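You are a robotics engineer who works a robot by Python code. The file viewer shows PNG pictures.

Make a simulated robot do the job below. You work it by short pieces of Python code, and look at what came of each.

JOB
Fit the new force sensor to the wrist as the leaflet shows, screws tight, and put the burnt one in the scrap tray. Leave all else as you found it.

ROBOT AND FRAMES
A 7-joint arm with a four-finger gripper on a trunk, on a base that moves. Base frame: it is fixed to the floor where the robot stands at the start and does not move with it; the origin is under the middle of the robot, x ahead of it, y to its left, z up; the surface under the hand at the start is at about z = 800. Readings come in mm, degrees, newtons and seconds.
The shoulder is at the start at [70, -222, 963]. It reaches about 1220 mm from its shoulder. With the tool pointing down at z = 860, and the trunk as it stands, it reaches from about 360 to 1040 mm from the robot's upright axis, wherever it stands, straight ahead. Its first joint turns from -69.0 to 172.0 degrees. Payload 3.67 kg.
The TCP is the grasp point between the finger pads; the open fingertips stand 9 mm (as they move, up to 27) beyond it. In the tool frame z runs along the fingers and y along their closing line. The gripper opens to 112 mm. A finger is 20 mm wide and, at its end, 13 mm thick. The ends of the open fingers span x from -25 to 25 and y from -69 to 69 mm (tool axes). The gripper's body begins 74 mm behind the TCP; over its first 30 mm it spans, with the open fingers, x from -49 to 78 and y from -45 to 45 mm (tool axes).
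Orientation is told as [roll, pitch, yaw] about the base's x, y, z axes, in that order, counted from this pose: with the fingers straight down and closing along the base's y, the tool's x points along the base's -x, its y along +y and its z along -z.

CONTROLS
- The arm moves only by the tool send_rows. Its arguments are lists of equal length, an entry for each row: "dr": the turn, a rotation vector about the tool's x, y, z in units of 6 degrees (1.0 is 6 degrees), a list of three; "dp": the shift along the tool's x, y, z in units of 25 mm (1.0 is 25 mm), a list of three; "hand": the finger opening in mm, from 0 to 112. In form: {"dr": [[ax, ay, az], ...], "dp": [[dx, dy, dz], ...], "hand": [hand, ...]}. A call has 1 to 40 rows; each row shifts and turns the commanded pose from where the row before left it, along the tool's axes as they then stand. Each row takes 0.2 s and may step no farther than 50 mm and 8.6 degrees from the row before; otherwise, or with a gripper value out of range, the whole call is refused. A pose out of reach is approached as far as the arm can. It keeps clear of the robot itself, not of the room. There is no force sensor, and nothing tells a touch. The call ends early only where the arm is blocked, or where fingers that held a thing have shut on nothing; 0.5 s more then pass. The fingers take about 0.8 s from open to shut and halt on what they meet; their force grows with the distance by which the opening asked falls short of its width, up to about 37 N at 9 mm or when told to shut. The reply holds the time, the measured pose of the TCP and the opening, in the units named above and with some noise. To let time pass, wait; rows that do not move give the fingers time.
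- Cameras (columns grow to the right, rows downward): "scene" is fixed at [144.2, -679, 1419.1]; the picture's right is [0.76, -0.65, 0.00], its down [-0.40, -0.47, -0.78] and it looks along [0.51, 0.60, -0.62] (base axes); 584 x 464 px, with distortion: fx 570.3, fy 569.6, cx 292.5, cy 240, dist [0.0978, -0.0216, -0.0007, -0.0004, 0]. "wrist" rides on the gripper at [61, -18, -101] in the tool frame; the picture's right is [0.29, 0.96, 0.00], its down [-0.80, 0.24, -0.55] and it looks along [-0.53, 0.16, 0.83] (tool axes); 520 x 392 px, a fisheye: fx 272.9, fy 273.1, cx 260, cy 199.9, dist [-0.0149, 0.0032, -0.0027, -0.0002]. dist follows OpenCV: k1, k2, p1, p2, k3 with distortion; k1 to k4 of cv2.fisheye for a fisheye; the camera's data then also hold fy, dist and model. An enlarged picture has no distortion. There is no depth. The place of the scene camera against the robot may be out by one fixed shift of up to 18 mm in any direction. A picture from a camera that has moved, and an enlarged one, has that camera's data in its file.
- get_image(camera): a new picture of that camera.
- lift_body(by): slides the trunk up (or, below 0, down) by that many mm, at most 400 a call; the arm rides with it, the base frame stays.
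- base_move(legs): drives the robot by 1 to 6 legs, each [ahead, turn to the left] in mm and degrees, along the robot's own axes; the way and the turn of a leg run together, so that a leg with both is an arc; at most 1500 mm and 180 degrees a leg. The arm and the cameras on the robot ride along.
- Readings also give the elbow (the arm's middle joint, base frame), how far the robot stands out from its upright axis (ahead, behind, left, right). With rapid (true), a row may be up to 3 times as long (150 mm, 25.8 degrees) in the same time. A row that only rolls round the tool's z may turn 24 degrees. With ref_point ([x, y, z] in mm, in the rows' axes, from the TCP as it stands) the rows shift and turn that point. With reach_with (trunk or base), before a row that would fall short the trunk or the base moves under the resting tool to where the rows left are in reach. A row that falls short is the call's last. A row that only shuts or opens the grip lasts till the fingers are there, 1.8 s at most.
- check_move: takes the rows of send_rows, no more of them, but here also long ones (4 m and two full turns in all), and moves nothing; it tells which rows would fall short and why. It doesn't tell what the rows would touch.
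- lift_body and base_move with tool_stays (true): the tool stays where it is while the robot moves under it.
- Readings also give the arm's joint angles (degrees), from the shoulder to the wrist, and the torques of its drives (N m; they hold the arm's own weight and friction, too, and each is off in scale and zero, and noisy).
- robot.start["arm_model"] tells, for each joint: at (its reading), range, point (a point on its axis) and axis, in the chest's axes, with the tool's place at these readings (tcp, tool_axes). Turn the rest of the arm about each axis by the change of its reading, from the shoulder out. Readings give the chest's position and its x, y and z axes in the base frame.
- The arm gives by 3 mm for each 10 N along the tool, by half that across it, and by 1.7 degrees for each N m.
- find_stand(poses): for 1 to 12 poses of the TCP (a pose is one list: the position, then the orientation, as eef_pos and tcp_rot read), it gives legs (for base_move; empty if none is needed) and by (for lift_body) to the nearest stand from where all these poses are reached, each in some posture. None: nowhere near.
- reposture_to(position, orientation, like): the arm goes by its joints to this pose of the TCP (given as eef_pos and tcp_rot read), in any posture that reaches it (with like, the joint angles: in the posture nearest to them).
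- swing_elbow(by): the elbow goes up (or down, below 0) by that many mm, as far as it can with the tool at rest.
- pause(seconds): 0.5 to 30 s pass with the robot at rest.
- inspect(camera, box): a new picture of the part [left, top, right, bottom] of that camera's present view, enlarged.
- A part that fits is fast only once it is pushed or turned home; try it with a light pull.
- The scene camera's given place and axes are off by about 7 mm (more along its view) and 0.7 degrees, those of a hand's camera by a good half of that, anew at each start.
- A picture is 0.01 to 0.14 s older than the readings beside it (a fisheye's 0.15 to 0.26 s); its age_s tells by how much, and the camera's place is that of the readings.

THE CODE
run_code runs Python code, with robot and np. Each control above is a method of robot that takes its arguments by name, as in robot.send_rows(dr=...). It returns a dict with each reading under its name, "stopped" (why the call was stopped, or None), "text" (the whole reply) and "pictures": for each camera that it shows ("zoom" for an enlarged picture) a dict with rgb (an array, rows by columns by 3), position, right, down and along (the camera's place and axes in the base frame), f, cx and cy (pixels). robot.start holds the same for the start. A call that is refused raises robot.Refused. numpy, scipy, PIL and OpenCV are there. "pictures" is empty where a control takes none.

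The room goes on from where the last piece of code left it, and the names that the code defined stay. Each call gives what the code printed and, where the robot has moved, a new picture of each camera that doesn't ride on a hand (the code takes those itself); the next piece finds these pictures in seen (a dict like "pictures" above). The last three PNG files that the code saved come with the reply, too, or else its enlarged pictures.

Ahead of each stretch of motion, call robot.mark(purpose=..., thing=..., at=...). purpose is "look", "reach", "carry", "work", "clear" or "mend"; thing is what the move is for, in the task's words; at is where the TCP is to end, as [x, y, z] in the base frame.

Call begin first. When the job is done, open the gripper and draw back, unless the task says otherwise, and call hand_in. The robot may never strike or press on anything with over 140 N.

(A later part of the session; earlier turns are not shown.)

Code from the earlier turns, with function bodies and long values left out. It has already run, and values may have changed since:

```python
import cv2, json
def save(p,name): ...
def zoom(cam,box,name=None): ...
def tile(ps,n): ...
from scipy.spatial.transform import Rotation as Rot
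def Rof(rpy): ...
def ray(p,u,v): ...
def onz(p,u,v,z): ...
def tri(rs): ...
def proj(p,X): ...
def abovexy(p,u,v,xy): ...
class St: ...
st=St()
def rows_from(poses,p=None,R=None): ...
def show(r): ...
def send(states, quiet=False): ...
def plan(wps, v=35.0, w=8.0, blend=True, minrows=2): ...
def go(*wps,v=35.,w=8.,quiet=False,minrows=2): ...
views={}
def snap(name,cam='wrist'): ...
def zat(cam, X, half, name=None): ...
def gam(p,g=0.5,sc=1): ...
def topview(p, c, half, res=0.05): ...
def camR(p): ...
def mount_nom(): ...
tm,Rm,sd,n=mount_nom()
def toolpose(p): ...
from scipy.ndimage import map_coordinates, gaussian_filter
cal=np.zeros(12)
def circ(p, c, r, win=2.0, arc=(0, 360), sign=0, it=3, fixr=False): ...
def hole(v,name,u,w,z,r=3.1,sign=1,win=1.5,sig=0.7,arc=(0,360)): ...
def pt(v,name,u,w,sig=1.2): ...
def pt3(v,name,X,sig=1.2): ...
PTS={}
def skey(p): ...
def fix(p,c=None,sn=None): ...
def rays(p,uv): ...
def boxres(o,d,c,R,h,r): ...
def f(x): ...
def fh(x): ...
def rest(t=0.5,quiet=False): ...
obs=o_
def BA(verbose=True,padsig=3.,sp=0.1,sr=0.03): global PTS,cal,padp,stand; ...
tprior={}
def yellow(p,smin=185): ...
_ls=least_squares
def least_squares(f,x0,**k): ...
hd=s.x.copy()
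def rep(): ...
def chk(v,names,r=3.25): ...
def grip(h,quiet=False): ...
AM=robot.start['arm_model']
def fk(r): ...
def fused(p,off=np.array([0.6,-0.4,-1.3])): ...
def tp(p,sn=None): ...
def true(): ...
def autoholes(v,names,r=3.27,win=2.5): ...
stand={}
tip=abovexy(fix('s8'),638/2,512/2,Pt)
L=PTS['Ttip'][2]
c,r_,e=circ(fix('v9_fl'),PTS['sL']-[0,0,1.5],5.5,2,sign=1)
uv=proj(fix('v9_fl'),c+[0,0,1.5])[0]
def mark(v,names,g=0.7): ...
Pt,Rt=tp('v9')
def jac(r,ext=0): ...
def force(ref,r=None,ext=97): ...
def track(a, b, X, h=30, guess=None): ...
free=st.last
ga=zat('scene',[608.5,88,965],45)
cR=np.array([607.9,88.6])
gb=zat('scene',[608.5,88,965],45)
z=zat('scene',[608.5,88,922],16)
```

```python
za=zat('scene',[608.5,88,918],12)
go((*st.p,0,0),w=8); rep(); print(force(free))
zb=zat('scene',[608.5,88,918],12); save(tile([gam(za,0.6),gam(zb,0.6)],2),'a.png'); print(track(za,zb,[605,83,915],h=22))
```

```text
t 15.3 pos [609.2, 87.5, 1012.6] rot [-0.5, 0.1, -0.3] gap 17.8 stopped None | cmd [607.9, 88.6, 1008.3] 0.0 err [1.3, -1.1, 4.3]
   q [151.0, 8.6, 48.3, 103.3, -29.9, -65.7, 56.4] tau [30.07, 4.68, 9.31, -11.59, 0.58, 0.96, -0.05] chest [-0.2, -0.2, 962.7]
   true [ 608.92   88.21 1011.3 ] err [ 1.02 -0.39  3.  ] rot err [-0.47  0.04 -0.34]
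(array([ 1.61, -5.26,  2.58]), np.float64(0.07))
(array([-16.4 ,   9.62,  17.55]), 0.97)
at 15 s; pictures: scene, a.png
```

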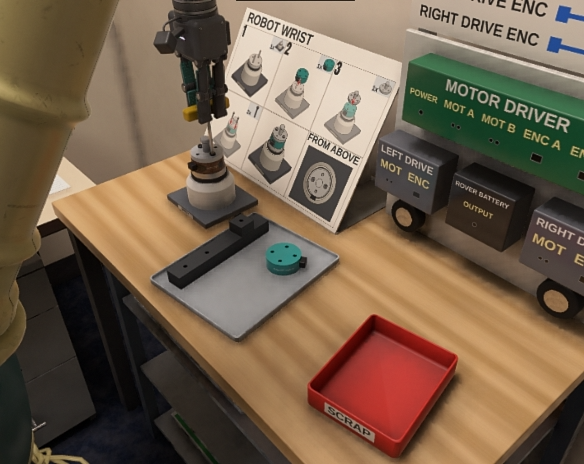

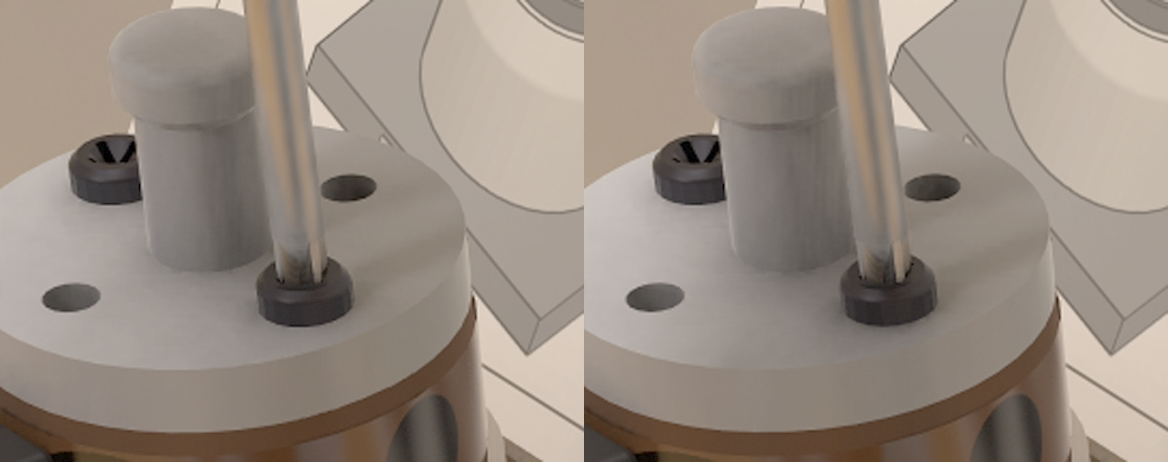

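```python
def headz(name,z=None):
    # height of the head's lower front edge, from the scene camera
    z=z or zat('scene',[608.5,88,918],12); p=fix(z); c=PTS[name]; d=p['position'][:2]-c[:2]; a0=np.arctan2(d[1],d[0])
    im=gaussian_filter(z['rgb'].astype(float).mean(2),0.6); zs=np.arange(910,925,0.02); out=[]
    for a in a0+np.radians(np.linspace(-55,-35,5)):
        X=np.c_[np.full(len(zs),c[0]+5.4*np.cos(a)),np.full(len(zs),c[1]+5.4*np.sin(a)),zs]; uv=proj(p,X); I=map_coordinates(im,[uv[:,1],uv[:,0]],order=1)
        out.append(zs[np.argmax(I<(I[0]*0.85+I.min())/2)])
    return round(float(np.mean(out)),2)
print(headz('sR',za),headz('sR',zb),headz('sL',za),headz('sL',zb))
go((*st.p,180,0),w=14); rep(); print(st.last['elbow'])
zc=zat('scene',[608.5,88,918],12); print(headz('sR',zc)); save(tile([gam(za,0.6),gam(zc,0.6)],2),'a.png')
```

```text
912.48 912.54 912.38 912.38
t 18.7 pos [609.6, 87.0, 1012.0] rot [-0.1, 0.6, 180.1] gap 17.8 stopped None | cmd [607.9, 88.6, 1008.3] 180.0 err [1.7, -1.6, 3.7]
   q [123.1, 21.5, 82.4, 103.8, -59.6, -87.8, -100.4] tau [36.37, -3.39, 13.03, -6.12, 0.86, 0.35, -0.08] chest [0.0, -1.0, 964.4]
   true [ 608.91   87.85 1011.93] err [ 1.01 -0.75  3.63] rot err [ 0.09 -0.55  0.07]
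[488.3, -381.2, 1232.7]
910.0
at 19 s; pictures: scene, a.png
```

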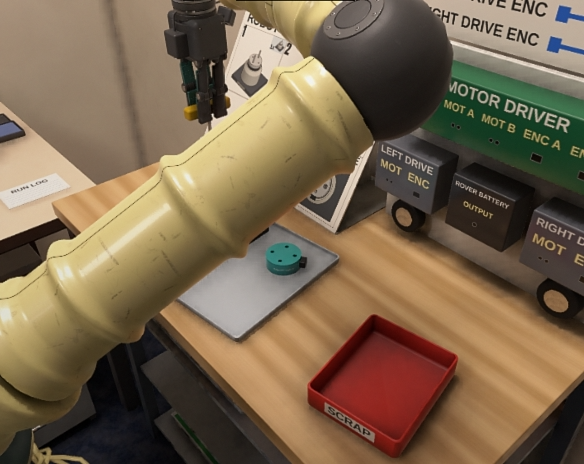

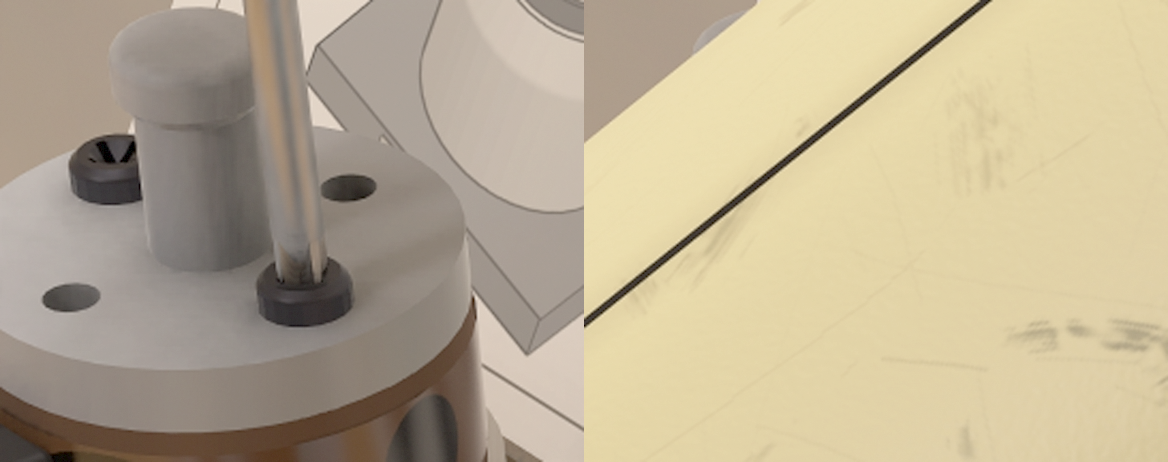

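```python
def seq(*legs):
    # legs: (waypoints, v, w) joined in one call
    p,y,h=st.p.copy(),st.yaw,st.hand; out=[]
    for wps,v,w in legs:
        S=plan(wps,v,w); out.append(S); st.p,st.yaw,st.hand=S[-1,:3],S[-1,3],S[-1,4]
    st.p,st.yaw,st.hand=p,y,h; return np.vstack(out)
send(seq(([(*cR,1019,180,0)],10,8),([(*cR,1019,-90,0)],10,22))); rep(); print(st.last['elbow'])
zc=zat('scene',[608.5,88,918],12); print(headz('sR',zc)); save(tile([gam(za,0.6),gam(zc,0.6)],2),'a.png')
```

```text
t 22.6 pos [609.1, 88.2, 1018.0] rot [0.0, 0.1, -89.8] gap 17.8 stopped None | cmd [607.9, 88.6, 1019.0] -90.0 err [1.2, -0.4, -1.0]
   q [164.3, -7.0, 30.1, 103.0, -2.2, -59.9, 121.7] tau [28.56, 15.34, 1.85, -16.41, 0.02, -0.04, -0.17] chest [0.3, 0.2, 963.7]
   true [ 609.13   88.83 1019.06] err [1.23 0.23 0.06] rot err [ 0.1  -0.02  0.16]
[243.3, -141.6, 1450.5]
912.53
at 23 s; pictures: scene, a.png
```

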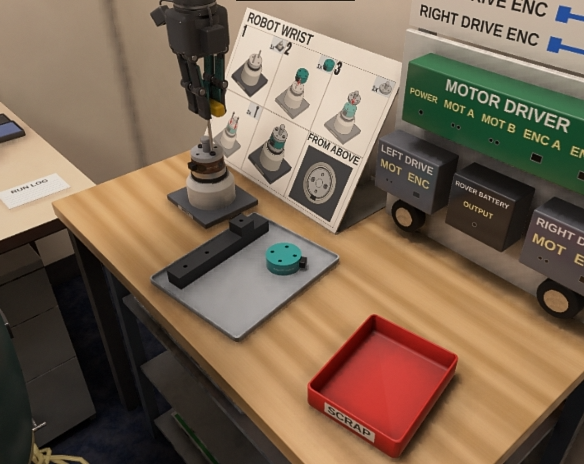

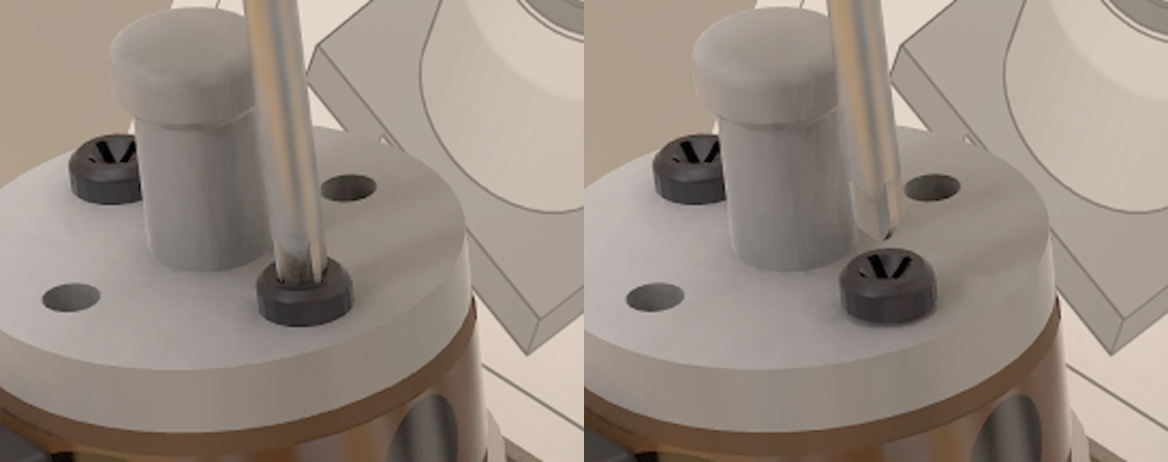

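```python
def headz(name,z=None):
    z=z or zat('scene',[608.5,88,918],12); p=fix(z); c=PTS[name]; d=p['position'][:2]-c[:2]; a0=np.arctan2(d[1],d[0])
    im=gaussian_filter(z['rgb'].astype(float).mean(2),0.6); zs=np.arange(915,930,0.02); out=[]
    for a in a0+np.radians([150,160,170,190,200,210] if name=='sR' else [170,180,190,200,210]):
        X=np.c_[np.full(len(zs),c[0]+4.4*np.cos(a)),np.full(len(zs),c[1]+4.4*np.sin(a)),zs]; uv=proj(p,X); I=map_coordinates(im,[uv[:,1],uv[:,0]],order=1)
        k=np.where(I<68)[0]; br=np.where(np.diff(k)>60)[0]; out.append(zs[k[br[0]] if len(br) else k[-1]])
    return round(float(np.median(out)),2)
print(headz('sR',views['s9']),headz('sR',zc),headz('sL',views['s9']),headz('sL',zc))
def chkmove(S):
    r=robot.check_move(**rows_from([(np.array(s[:3],float),Rof([0,0,s[3]]),s[4]) for s in S])); print(r['text'])
chkmove(plan([(*st.p,240,0)],w=16))
```

```text
916.45 918.2 916.28 916.28
every row is in reach
at 23 s; pictures: scene
```

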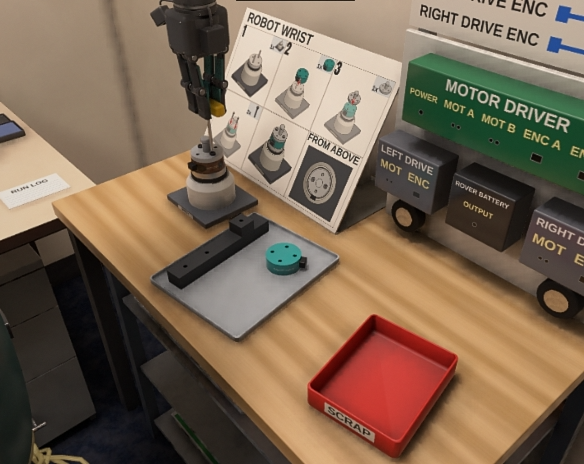

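```python
def headz(name,z=None):
    z=z or zat('scene',[608.5,88,918],12); p=fix(z); c=PTS[name]; d=p['position'][:2]-c[:2]; a0=np.arctan2(d[1],d[0])
    im=gaussian_filter(z['rgb'].astype(float).mean(2),0.6); zs=np.arange(914,930,0.02); out=[]
    for a in a0+np.radians([140,150,160,200,210,220] if name=='sR' else [200,210,220]):
        X=np.c_[np.full(len(zs),c[0]+4.4*np.cos(a)),np.full(len(zs),c[1]+4.4*np.sin(a)),zs]; uv=proj(p,X); I=map_coordinates(im,[uv[:,1],uv[:,0]],order=1)
        k=np.where(I<55)[0]; br=np.where(np.diff(k)>25)[0]; out.append(zs[k[br[0]] if len(br) else k[-1]])
    return round(float(np.median(out)),2)
print(headz('sR',views['s9']),headz('sR',zc),headz('sL',views['s9']),headz('sL',zc))
def loosen(c,rise):
    zp=1008.5+rise; zu=1018.5+rise+0.75
    send(seq(([(*c,zp,-90,0)],8,8),([(*c,zp,180,0)],10,16))); print('   q7 tau',st.last['joint torques'][6]); rep()
    send(seq(([(*c,zu,180,0)],10,8),([(*c,zu,-90,0)],10,22))); rep()
loosen(cR,0.75)
zd=zat('scene',[608.5,88,918],12); print(headz('sR',zd)); save(tile([gam(zc,0.6),gam(zd,0.6)],2),'a.png')
```

```text
916.37 917.15 916.24 916.22
t 27.5 pos [607.8, 86.8, 1011.9] rot [-0.2, 0.4, 179.7] gap 17.8 stopped None | cmd [607.9, 88.6, 1009.2] 180.0 err [-0.1, -1.8, 2.6]
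   q [122.8, 21.7, 82.7, 103.6, -59.5, -88.0, -100.2] tau [37.08, -2.53, 13.25, -6.15, 0.51, -0.09, -0.22] chest [0.2, -0.7, 963.8]
   q7 tau -0.22
   true [ 609.08   87.39 1012.45] err [ 1.18 -1.21  3.2 ] rot err [ 0.3  -0.33 -0.32]
t 31.4 pos [609.7, 86.7, 1021.0] rot [0.1, -0.1, -90.0] gap 17.8 stopped None | cmd [607.9, 88.6, 1020.0] -90.0 err [1.8, -1.9, 1.0]
   q [164.2, -6.6, 30.5, 102.9, -3.0, -60.1, 122.5] tau [29.12, 14.32, 2.12, -16.41, 0.15, -0.09, -0.21] chest [0.4, -1.2, 962.7]
   true [ 609.46   87.35 1020.67] err [ 1.56 -1.25  0.67] rot err [-0.04 -0.11 -0.  ]
917.91
at 31 s; pictures: scene, a.png
```

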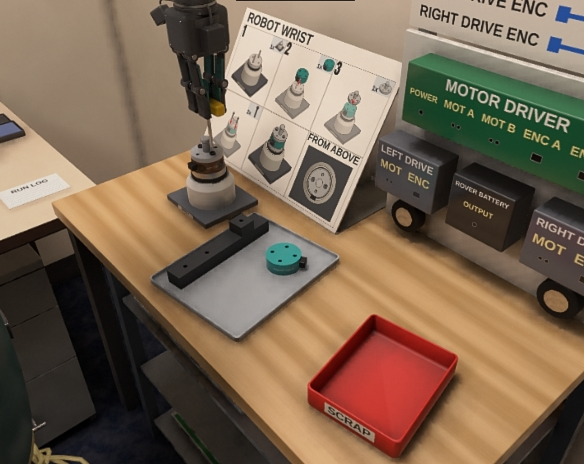

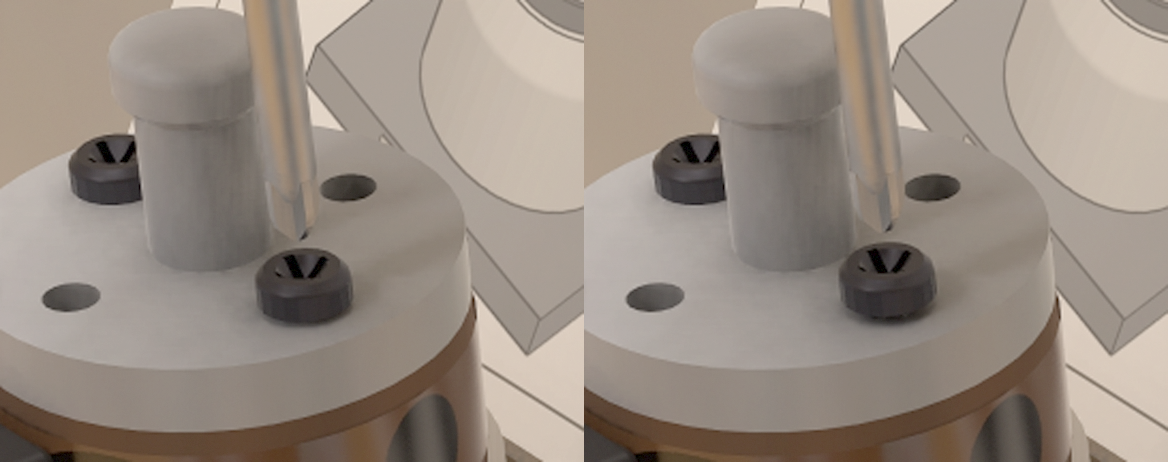

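```python
h0={'sR':916.37,'sL':916.23}
h=917.91; ims=[]
for i in range(2):
    loosen(cR,h-h0['sR']); z=zat('scene',[608.5,88,918],12); h2=headz('sR',z); print('HEAD',h2,h2-h); ims.append(gam(z,0.6)); d=h2-h; h=h2
    if abs(d-0.75)>0.12: break
save(tile(ims,2),'a.png')
```

```text
t 36.1 pos [608.8, 87.7, 1013.0] rot [-0.1, 0.5, 179.6] gap 17.8 stopped None | cmd [607.9, 88.6, 1010.0] 180.0 err [0.9, -0.9, 3.0]
   q [123.1, 21.5, 82.5, 103.6, -59.5, -88.0, -100.0] tau [37.58, -1.5, 14.88, -5.79, 1.22, -0.06, -0.18] chest [0.4, 0.1, 964.8]
   q7 tau -0.18
   true [ 609.25   88.68 1013.6 ] err [1.35 0.08 3.56] rot err [ 0.03 -0.49 -0.44]
t 39.9 pos [608.0, 87.9, 1021.2] rot [0.0, 0.1, -90.1] gap 17.8 stopped None | cmd [607.9, 88.6, 1020.8] -90.0 err [0.1, -0.7, 0.4]
   q [164.2, -6.7, 30.3, 102.9, -2.6, -60.1, 122.3] tau [28.68, 14.0, 2.79, -16.8, 0.29, -0.14, -0.03] chest [-0.1, -0.8, 963.6]
   true [ 608.46   87.88 1021.02] err [ 0.56 -0.72  0.23] rot err [ 0.07  0.01 -0.1 ]
HEAD 918.64 0.7300000000000182
t 44.7 pos [608.7, 87.6, 1014.9] rot [-0.3, 0.1, 179.5] gap 17.8 stopped None | cmd [607.9, 88.6, 1010.8] 180.0 err [0.8, -1.0, 4.1]
   q [122.7, 21.6, 82.9, 103.4, -59.3, -88.4, -100.1] tau [36.65, -0.11, 14.24, -5.84, 0.68, -0.25, -0.11] chest [-0.5, -0.7, 964.3]
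   q7 tau -0.11
   true [ 608.72   87.52 1013.92] err [ 0.82 -1.08  3.15] rot err [ 0.22 -0.09 -0.43]
t 48.5 pos [607.9, 85.9, 1022.6] rot [0.2, -0.3, -90.3] gap 17.8 stopped None | cmd [607.9, 88.6, 1021.5] -90.0 err [0.0, -2.7, 1.1]
   q [164.4, -6.8, 30.3, 103.1, -2.8, -60.0, 122.6] tau [28.1, 15.96, 2.45, -16.43, 0.23, -0.08, -0.05] chest [-0.3, -0.3, 963.9]
   true [ 607.55   87.1  1021.79] err [-0.35 -1.5   0.27] rot err [-0.23 -0.22 -0.32]
HEAD 919.39 0.75
at 48 s; pictures: scene, a.png
```

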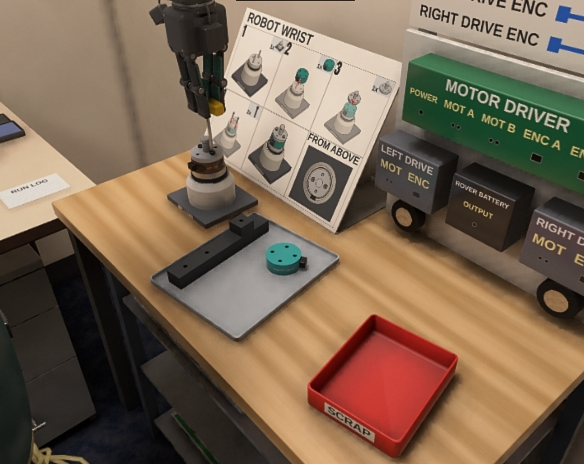

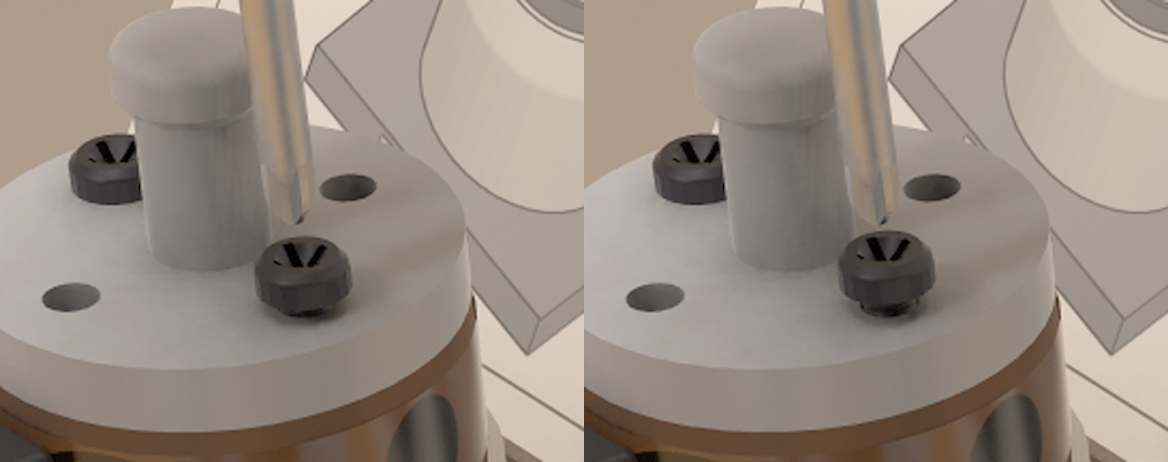

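```python
def turn(c,z,y0,y1,n,h=0):
    t=np.arange(1,n+1); vel=np.minimum(1,np.minimum(t,n+1-t)/4.0); vel=np.sin(vel*np.pi/2)**2; u=np.cumsum(vel)/vel.sum()
    return np.array([[c[0],c[1],z,y0+(y1-y0)*k,h] for k in u])
def vert(c,z0,z1,yaw,h=0): return np.array([[c[0],c[1],z0+(z1-z0)*k,yaw,h] for k in (0.3,0.75,1)])
def loosen(c,rise):
    zp=1008.5+rise; zu=1018.5+rise+0.75
    send(np.vstack([vert(c,st.p[2],zp,-90),turn(c,zp,-90,180,18)]),True); print('   q7 tau',st.last['joint torques'][6]); rep()
    send(np.vstack([vert(c,zp,zu,180),turn(c,zu,180,-90,17)]),True); rep()
print(np.diff(turn(cR,0,180,-90,17)[:,3]))
ims=[]
for i in range(2):
    loosen(cR,h-h0['sR']); z=zat('scene',[608.5,88,918],12); h2=headz('sR',z); print('HEAD',h2,h2-h); ims.append(gam(z,0.6)); d=h2-h; h=h2
    if abs(d-0.75)>0.12: break
save(tile(ims,2),'a.png')
```

```text
[ -9.64 -16.46 -19.29 -19.29 -19.29 -19.29 -19.29 -19.29 -19.29 -19.29
 -19.29 -19.29 -19.29 -16.46  -9.64  -2.82]
   q7 tau 0.02
   true [ 609.35   88.09 1013.57] err [ 1.45 -0.51  2.05] rot err [-0.09  0.12 -0.52]
   true [ 608.74   88.26 1021.82] err [ 0.84 -0.34 -0.45] rot err [-0.19 -0.22 -0.1 ]
HEAD 920.15 0.7599999999999909
   q7 tau -0.12
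   true [ 608.66   87.47 1015.72] err [ 0.76 -1.13  3.44] rot err [ 0.16 -0.38 -0.39]
   true [ 608.26   89.05 1021.96] err [ 0.36  0.45 -1.07] rot err [-0.15 -0.06 -0.25]
HEAD 920.88 0.7300000000000182
at 66 s; pictures: scene, a.png
```

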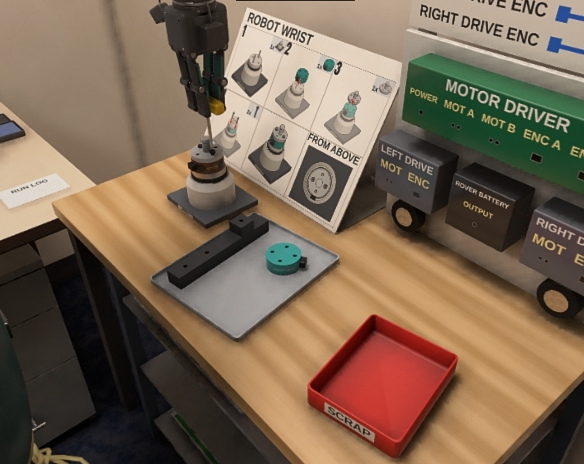

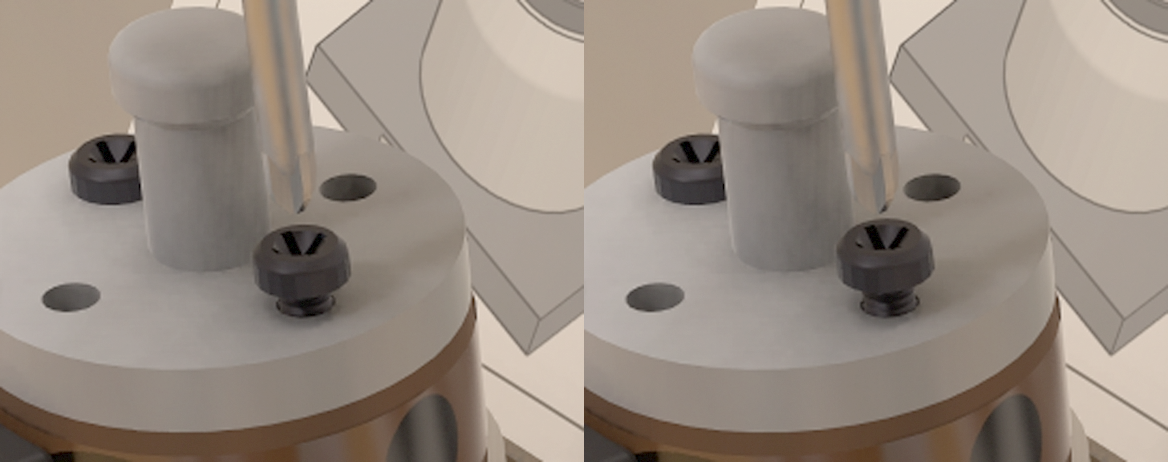

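```python
ims=[]
for i in range(4):
    loosen(cR,h-h0['sR']); z=zat('scene',[608.5,88,918],12); h2=headz('sR',z); print('HEAD',h2,h2-h); ims.append(gam(z,0.6)); d=h2-h; h=h2
    if abs(d-0.75)>0.1: break
save(tile(ims,2),'a.png')
```

```text
q7 tau -0.04
   true [ 609.05   87.88 1015.86] err [ 1.15 -0.72  2.85] rot err [-0.27 -0.08 -0.61]
   true [ 608.53   88.48 1023.49] err [ 0.63 -0.12 -0.27] rot err [-0.13 -0.22 -0.15]
HEAD 921.2 0.32000000000005
at 75 s; pictures: scene, a.png
```

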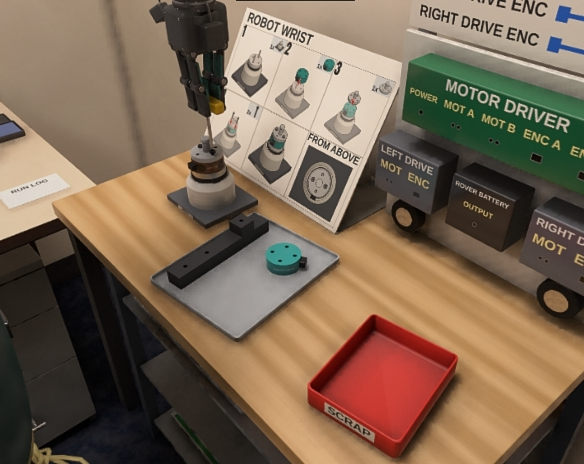

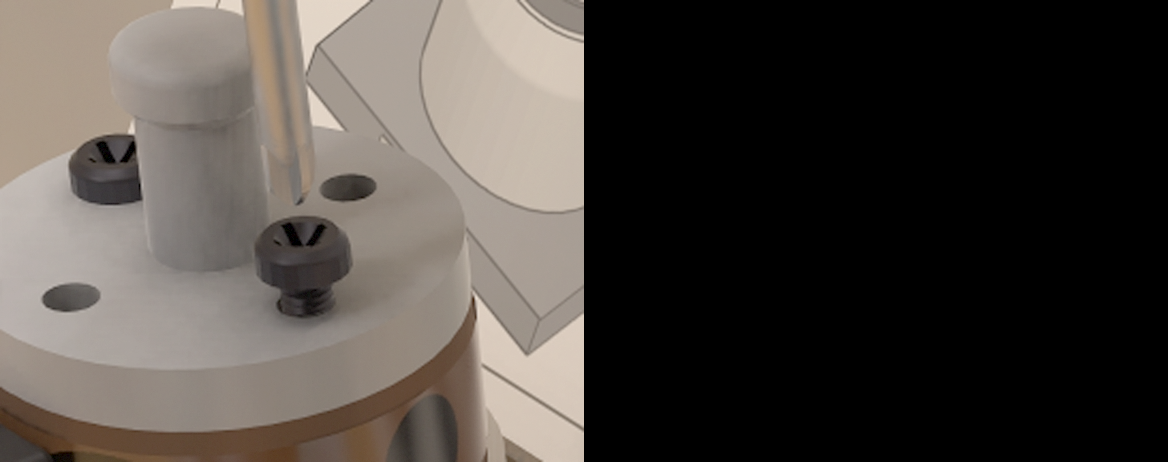

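```python
cL=cR+(PTS['sL']-PTS['sR'])[:2]
robot.mark(purpose='work',thing='screw (far): loosen',at=[608.8,125.6,1010])
go((cR[0],cR[1]+1,1038,-90,0),(cR[0],cR[1]+9,1044,-90,0),(cL[0],cL[1]-9,1044,-90,0),(cL[0],cL[1]-0.5,1038,-90,0),(*cL,1019,-90,0),v=10); rep()
z=zat('scene',[608.5,88,922],14); Pt,Rt=true(); T=Pt+Rt@PTS['Ttip']; print(T); views['tmp2']=z
save(cv2.resize(mark('tmp2',[T,[*PTS['sL'][:2],T[2]]]),None,fx=2,fy=2),'a.png')
```

```text
t 77.4 pos [608.6, 126.7, 1019.7] rot [0.1, -0.2, -90.0] gap 17.8 stopped None | cmd [608.1, 126.7, 1019.0] -90.0 err [0.5, -0.0, 0.7]
   q [161.5, -6.6, 35.1, 100.2, -6.3, -61.0, 128.3] tau [29.89, 16.61, 2.81, -16.23, 0.07, 0.06, 0.05] chest [0.3, -0.5, 961.9]
   true [ 608.25  126.81 1018.74] err [ 0.16  0.1  -0.26] rot err [-0.14 -0.14  0.01]
[608.83 126.19 921.46]
at 77 s; pictures: scene, a.png
```

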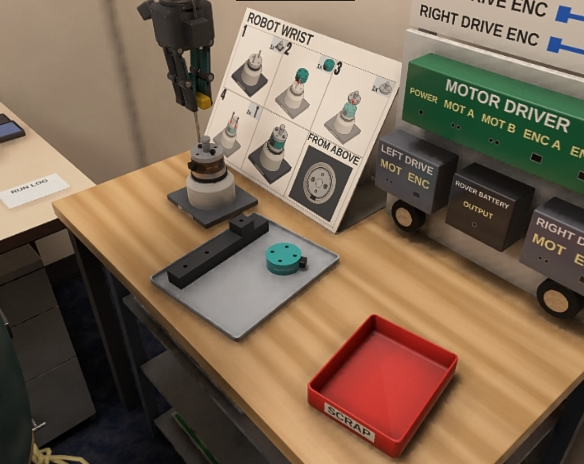

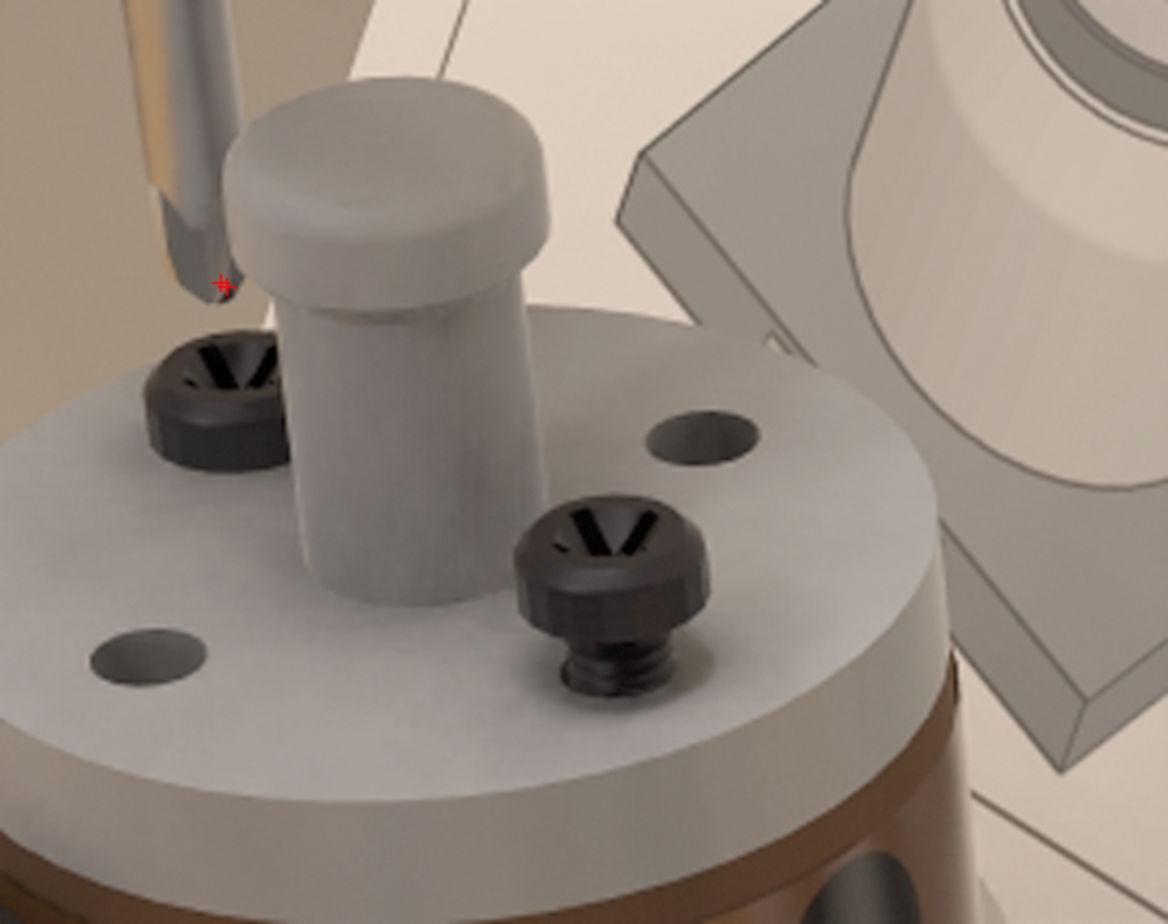

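```python
cL=cL+[0.3,-0.4]
def headz(name,z=None):
    z=z or zat('scene',[608.5,88,918],12); p=fix(z); c=PTS[name]; d=p['position'][:2]-c[:2]; a0=np.arctan2(d[1],d[0])
    im=gaussian_filter(z['rgb'].astype(float).mean(2),0.6); zs=np.arange(914,930,0.02); out=[]
    for a in a0+np.radians([140,150,160,200,210,220] if name=='sR' else [200,210,220]):
        X=np.c_[np.full(len(zs),c[0]+4.4*np.cos(a)),np.full(len(zs),c[1]+4.4*np.sin(a)),zs]; uv=proj(p,X); I=map_coordinates(im,[uv[:,1],uv[:,0]],order=1)
        k=np.where(I<55)[0]; runs=np.split(k,np.where(np.diff(k)>25)[0]+1); out.append(zs[max(runs,key=len)[-1]])
    return round(float(np.median(out)),2)
h=h0['sL']; ims=[]
for i in range(3):
    loosen(cL,h-h0['sL']); z=zat('scene',[608.5,88,918],12); h2=headz('sL',z); print('HEAD',h2,h2-h); ims.append(gam(z,0.6)); d=h2-h; h=h2
    if abs(d-0.75)>0.15: break
save(tile(ims,2),'a.png')
```

```text
q7 tau -0.11
   true [ 608.89  125.61 1011.85] err [ 0.5  -0.7   3.35] rot err [ 0.19 -0.27 -0.42]
   true [ 609.54  125.68 1019.  ] err [ 1.15 -0.63 -0.25] rot err [-0.19  0.1  -0.15]
HEAD 917.0 0.7699999999999818
   q7 tau -0.06
   true [ 609.41  125.44 1013.01] err [ 1.01 -0.87  3.74] rot err [ 0.1  -0.12 -0.36]
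   true [ 609.47  124.66 1019.38] err [ 1.08 -1.65 -0.64] rot err [ 0.02  0.02 -0.49]
HEAD 917.72 0.7200000000000273
   q7 tau -0.05
   true [ 608.85  124.95 1013.52] err [ 0.46 -1.36  3.53] rot err [ 0.33 -0.09 -0.66]
   true [ 608.71  125.99 1019.42] err [ 0.32 -0.32 -1.32] rot err [ 0.14  0.04 -0.22]
HEAD 918.46 0.7400000000000091
at 104 s; pictures: scene, a.png
```

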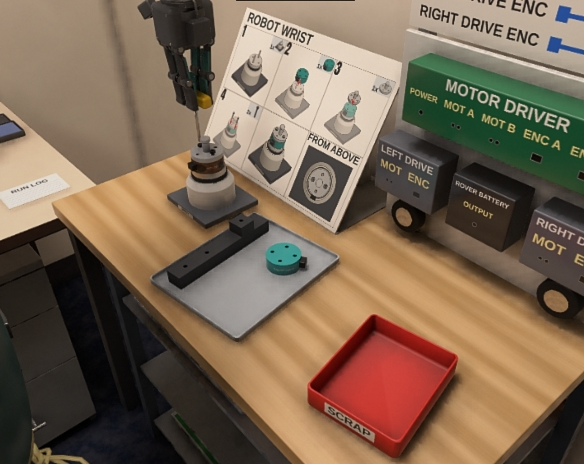

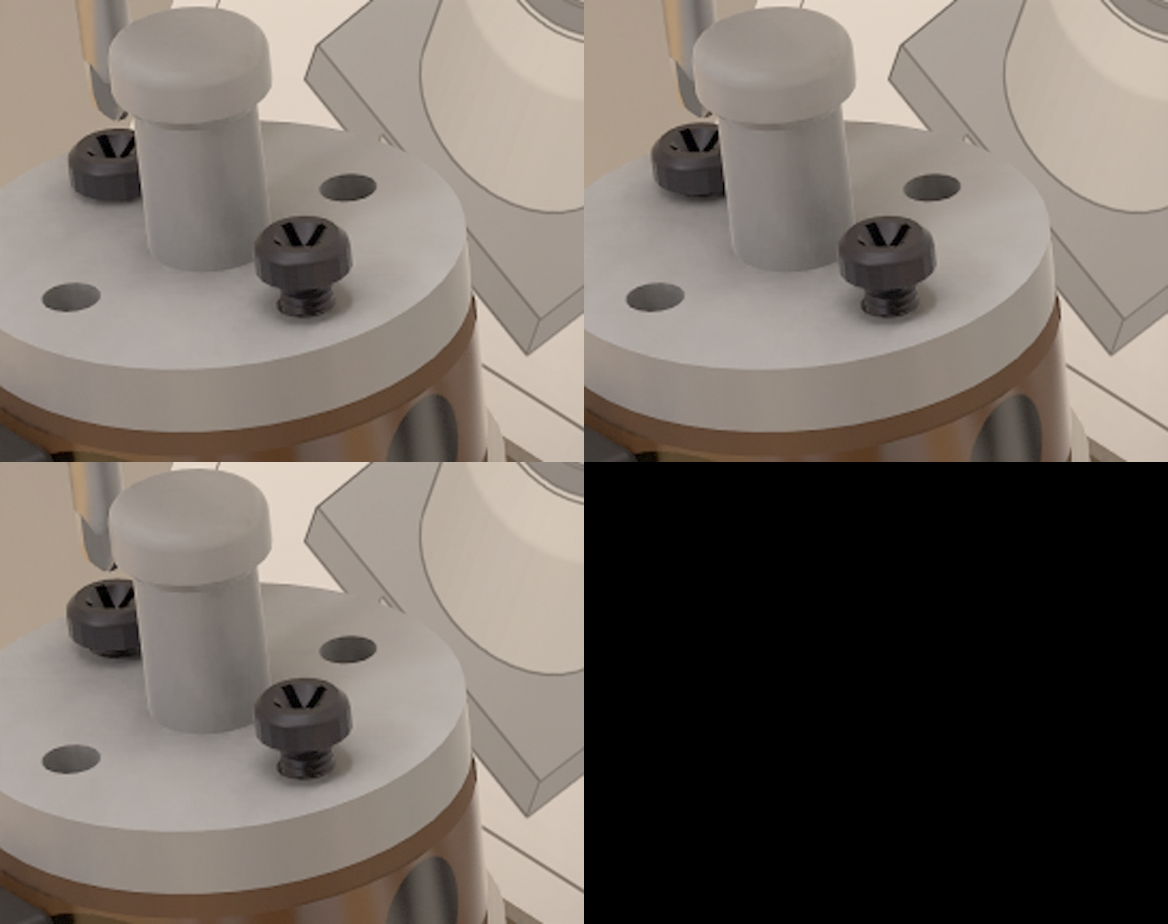

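```python
cL=cL+[-0.2,0.3]
ims=[]; ok=True
for i in range(3):
    loosen(cL,h-h0['sL']); z=zat('scene',[608.5,88,918],12); h2=headz('sL',z); print('HEAD',h2,h2-h); ims.append(gam(z,0.6)); d=h2-h; h=h2
    if abs(d-0.75)>0.15: ok=False; break
if ok:
    zp=1008.5+h-h0['sL']
    send(np.vstack([vert(cL,st.p[2],zp,-90),turn(cL,zp,-90,180,18)]),True); rep()
    robot.mark(purpose='carry',thing='screwdriver',at=[577,-29,902])
    send(np.vstack([plan([(*cL,1046,180,0)],v=14),turn(cL,1046,180,60,9)])); rep()
    z=zat('scene',[608.5,88,918],12); ims.append(gam(z,0.6))
    try: print('HEAD',headz('sL',z))
    except Exception as e: print('hidden')
save(tile(ims,2),'a.png')
```

```text
q7 tau 0.05
   true [ 607.59  125.53 1015.29] err [-0.6  -1.08  4.56] rot err [ 0.24 -0.33 -0.67]
   true [ 609.73  127.09 1021.31] err [ 1.54  0.48 -0.17] rot err [-0.23  0.03 -0.11]
HEAD 919.24 0.7799999999999727
   q7 tau 0.17
   true [ 609.26  124.98 1015.23] err [ 1.07 -1.63  3.72] rot err [ 0.33 -0.11 -0.67]
   true [ 610.79  126.4  1021.67] err [ 2.6  -0.21 -0.59] rot err [ 0.03  0.08 -0.45]
HEAD 919.98 0.7400000000000091
   q7 tau 0.02
   true [ 608.89  125.86 1015.97] err [ 0.7  -0.75  3.72] rot err [ 0.08 -0.35 -0.59]
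   true [ 609.47  125.81 1022.41] err [ 1.27 -0.8  -0.59] rot err [-0.16  0.01 -0.38]
HEAD 920.7 0.7200000000000273
   true [ 609.63  125.52 1016.63] err [ 1.43 -1.09  3.66] rot err [-0.08 -0.13 -0.65]
t 138.1 pos [609.3, 126.4, 1046.7] rot [0.1, 0.1, 59.7] gap 17.8 stopped None | cmd [608.2, 126.6, 1046.0] 60.0 err [1.1, -0.2, 0.7]
   q [138.8, 13.4, 66.6, 98.3, -43.6, -78.3, 9.9] tau [37.73, 5.98, 13.92, -13.55, 0.21, 0.03, -0.18] chest [1.7, 0.0, 963.8]
   true [ 609.72  126.3  1046.1 ] err [ 1.53 -0.31  0.1 ] rot err [-0.1   0.08 -0.33]
HEAD 921.0
at 138 s; pictures: scene, a.png
```

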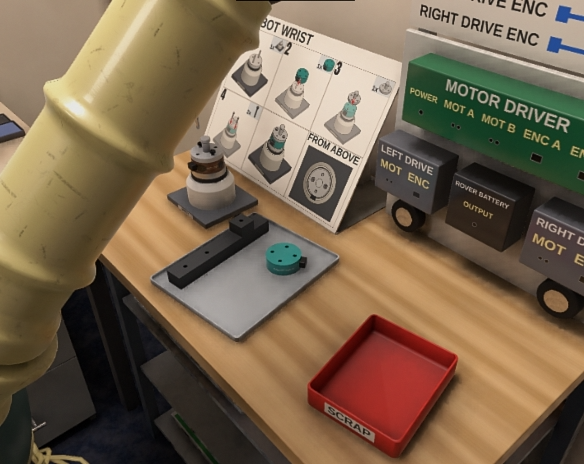

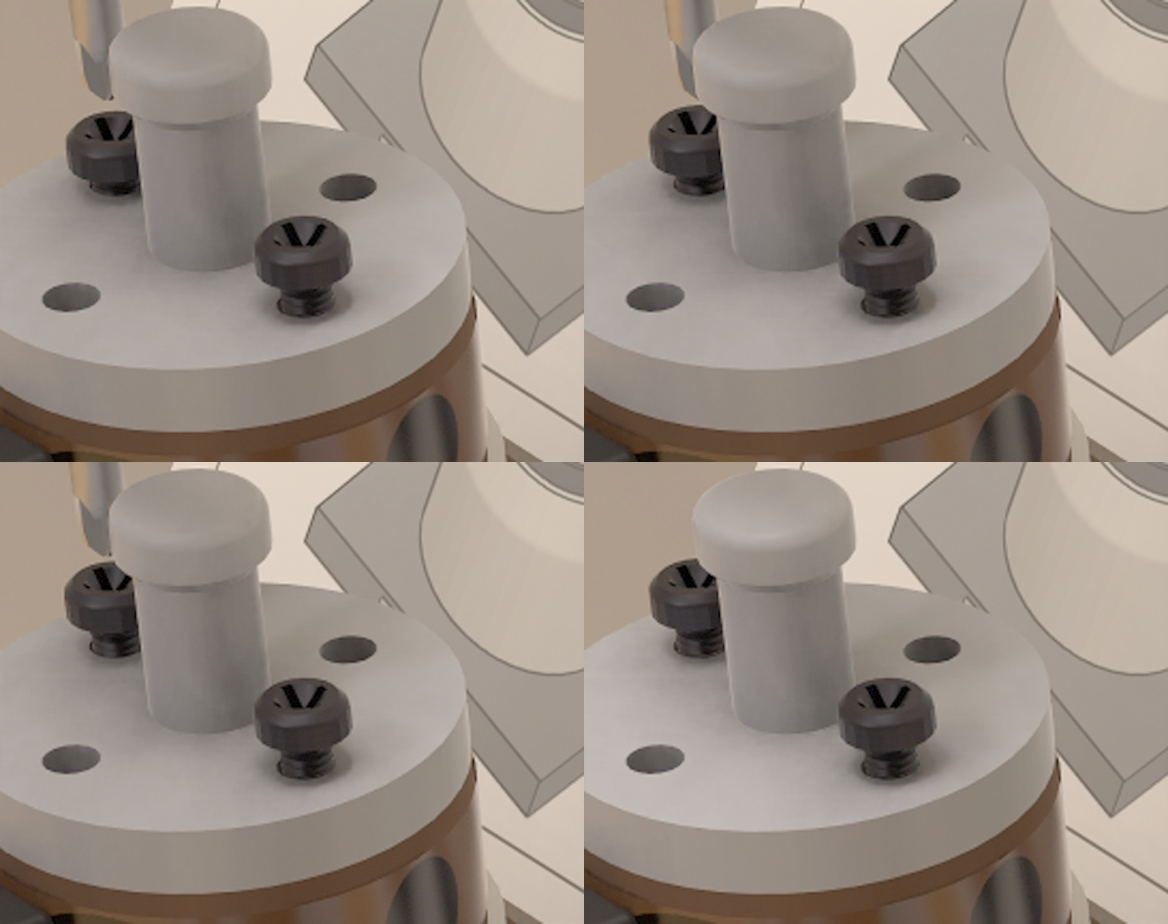

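```python
p=fix('s8'); c,r_,e=circ(p,onz(p,677/2,790/2,847.7),3.5,1,sign=1); uvh=proj(p,c)[0]; o,d=ray(p,*uvh)
u=(PTS['h2']-PTS['h1'])[:2]; u/=np.linalg.norm(u); n=np.array([-u[1],u[0]]); t=((PTS['h1']-o)[:2]@n)/(d[:2]@n); HH=o+t*d; print(c,r_,HH,np.degrees(np.arctan2(u[1],u[0])))
go((600,75,1044,42,0),(585,10,1005,18,0),(HH[0]-1.2,HH[1]+0.2,954,8,0),v=30); rest(); rep()
snap('v10'); z=zat('scene',[577,-30,858],16,'s10'); z['tool']='v10'; zat('wrist',[589,-124,826],36,'v10_se'); chk('v10_se',['sa','sb','sc','sd'])
Pt,Rt=true(); T=Pt+Rt@PTS['Ttip']; print(T)
save(cv2.resize(mark('s10',[T,[*HH[:2],T[2]]]),None,fx=2,fy=2),'a.png')
```

```text
[577.13 -29.94 847.7 ] 3.4571910591177035 [576.75 -30.5  848.19] 7.722257332603473
t 140.4 pos [575.0, -30.0, 953.7] rot [-0.1, -0.1, 7.5] gap 17.8 stopped None | cmd [575.6, -30.3, 954.0] 8.0 err [-0.6, 0.3, -0.3]
   q [148.6, 23.8, 48.0, 117.8, -43.7, -63.6, 54.4] tau [32.94, -4.08, 12.24, -12.58, 0.27, -0.24, -0.21] chest [1.7, -0.1, 963.1]
t 140.9 pos [575.3, -29.9, 953.6] rot [-0.1, -0.1, 7.5] gap 17.8 stopped None | cmd [575.6, -30.3, 954.0] 8.0 err [-0.3, 0.4, -0.4]
   q [148.6, 23.7, 48.0, 117.8, -43.7, -63.6, 54.4] tau [33.27, -2.91, 13.0, -12.37, 0.23, -0.01, -0.18] chest [1.8, -0.1, 963.0]
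   true [575.29 -29.23 953.48] err [-0.26  1.07 -0.52] rot err [-0.14 -0.06 -0.43]
   v10_se sa [1.25 0.25 0.  ] r 3.28 e 0.02
   v10_se sb [1.31 0.26 0.  ] r 3.27 e 0.01
   v10_se sc [1.29 0.24 0.  ] r 3.28 e 0.02
   v10_se sd [1.26 0.24 0.  ] r 3.28 e 0.02
[575.72 -29.09 856.21]
at 141 s; pictures: scene, a.png
```

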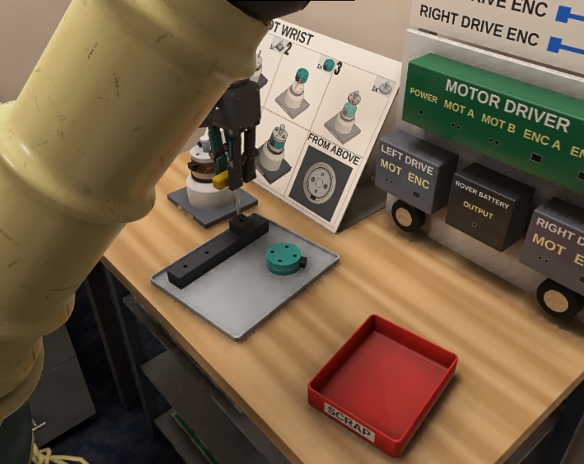

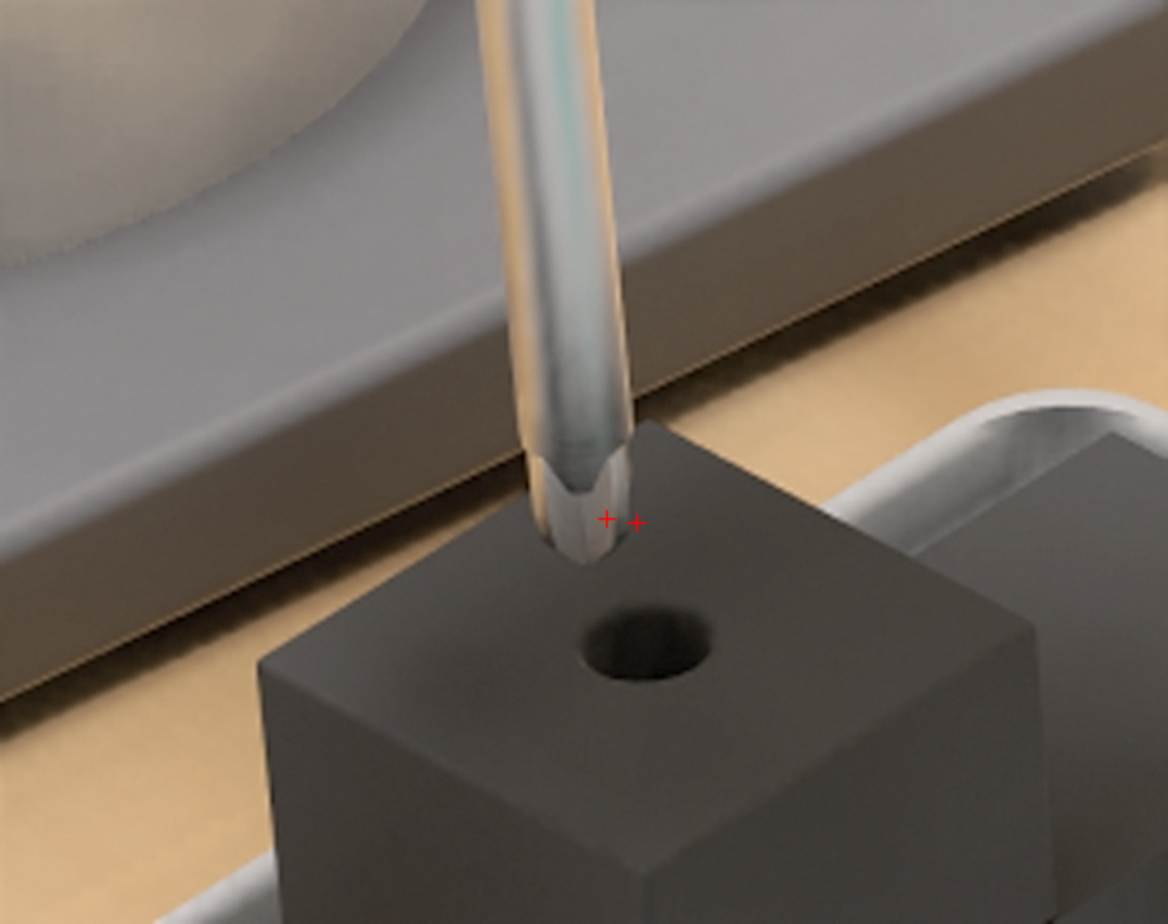

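```python
def locate(v0,sp=0.8,sr=0.06,verbose=True):
    k=skey(views[v0]); O=[(v,n,o) for (v,n),o in obs.items() if (views[v]['cam']=='wrist' and skey(views[v])==k and not n.startswith('T')) or (views[v]['cam']=='scene' and n.startswith('T') and skey(views[views[v]['tool']])==k)]
    def f(x):
        sn={k:x}; Pt,Rt=tp(v0,sn); r=list(x/np.array([sp]*3+[sr]*3))
        for v,n,(u,w,s) in O: r+=list((proj(fix(v,None,sn),Pt+Rt@PTS[n] if n.startswith('T') else PTS[n])[0]-[u,w])/s)
        return np.array(r)
    s=_ls(f,np.zeros(6),method='lm'); s=_ls(f,s.x,loss='soft_l1',f_scale=2); stand[k]=s.x
    Pt,Rt=tp(v0)
    if verbose: print('locate',s.x,'res',np.round(s.fun[6:],1).tolist(),'\n   TCP',Pt,'err',Pt-st.p,'rot err',np.degrees(Rot.from_matrix(Rt@st.R.T).as_rotvec()))
    return Pt,Rt
autoholes('v10_se',['sa','sb','sc','sd']); zat('wrist',[605,107,913],36,'v10_fl'); autoholes('v10_fl',['pF']); pt('s10','Ttip',585/2,548/2,1.0)
Pt,Rt=locate('v10'); T=Pt+Rt@PTS['Ttip']; print(T,HH-T)
```

```text
v10_se sa [ 580.39 -108.48  826.72] r 3.28 e 0.01 [431.85 258.94]
v10_se sb [ 606.69 -114.2   826.73] r 3.27 e 0.02 [358.19 405.28]
v10_se sc [ 600.98 -140.48  826.72] r 3.28 e 0.03 [197.66 299.3 ]
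v10_se sd [ 574.69 -134.75  826.73] r 3.28 e 0.00 [264.87 140.35]
v10_fl pF [590.76 106.86 912.45] r 3.28 e 0.03 [352.55 152.77]
locate [-1.22 -0.32 -0.12  0.02  0.01 -0.02] res [-0.2, 0.3, -0.2, -0.0, -0.3, 0.2, -0.3, 0.3, 0.1, 1.6, 2.5, -8.4] 
   TCP [574.08 -29.55 953.37] err [-1.47  0.76 -0.63] rot err [-0.12 -0.05 -0.45]
[574.49 -29.37 856.09] [ 2.26 -1.13 -7.9 ]
at 141 s; pictures: 288_zoom.png
```

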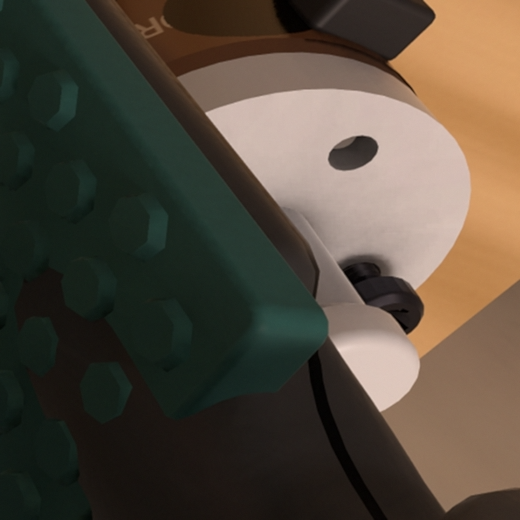

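```python
Pt,Rt=tp('v10'); z=zat('wrist',Pt+Rt@[0,0,10],110,'v10_dr')
def intool(p):
    q=dict(p); q['position']=tm+cal[6:9]; q['right'],q['down'],q['along']=(Rm@Rot.from_rotvec(np.radians(cal[9:12])).as_matrix()).T; return q
def handlefit(z):
    o,d=rays(intool(z),yellow(z)[::4])
    s=_ls(lambda x: np.r_[boxres(o,d,x[:3],Rot.from_euler('xyz',[0,x[3],x[4]],degrees=True).as_matrix(),hd[6:9],hd[9])],[0,0,11,0,0],loss='cauchy',f_scale=0.2); return s.x,np.median(np.abs(s.fun))
print(handlefit(views['v6_dr']),handlefit(z))
a=views['v8']['rgb'].astype(int); b=views['v10']['rgb'].astype(int)
save(cv2.resize(np.hstack([a[60:280,180:400],b[60:280,180:400],np.clip(128+3*(a-b),0,255)[60:280,180:400]]).astype(np.uint8),None,fx=2,fy=2),'a.png')
```

```text
(array([ 0.65,  0.71, 14.02, -4.95,  1.34]), np.float64(0.38864457910546246)) (array([ 0.92,  0.44, 14.84, -4.3 ,  1.44]), np.float64(0.42676403959117004))
at 141 s; pictures: a.png
```

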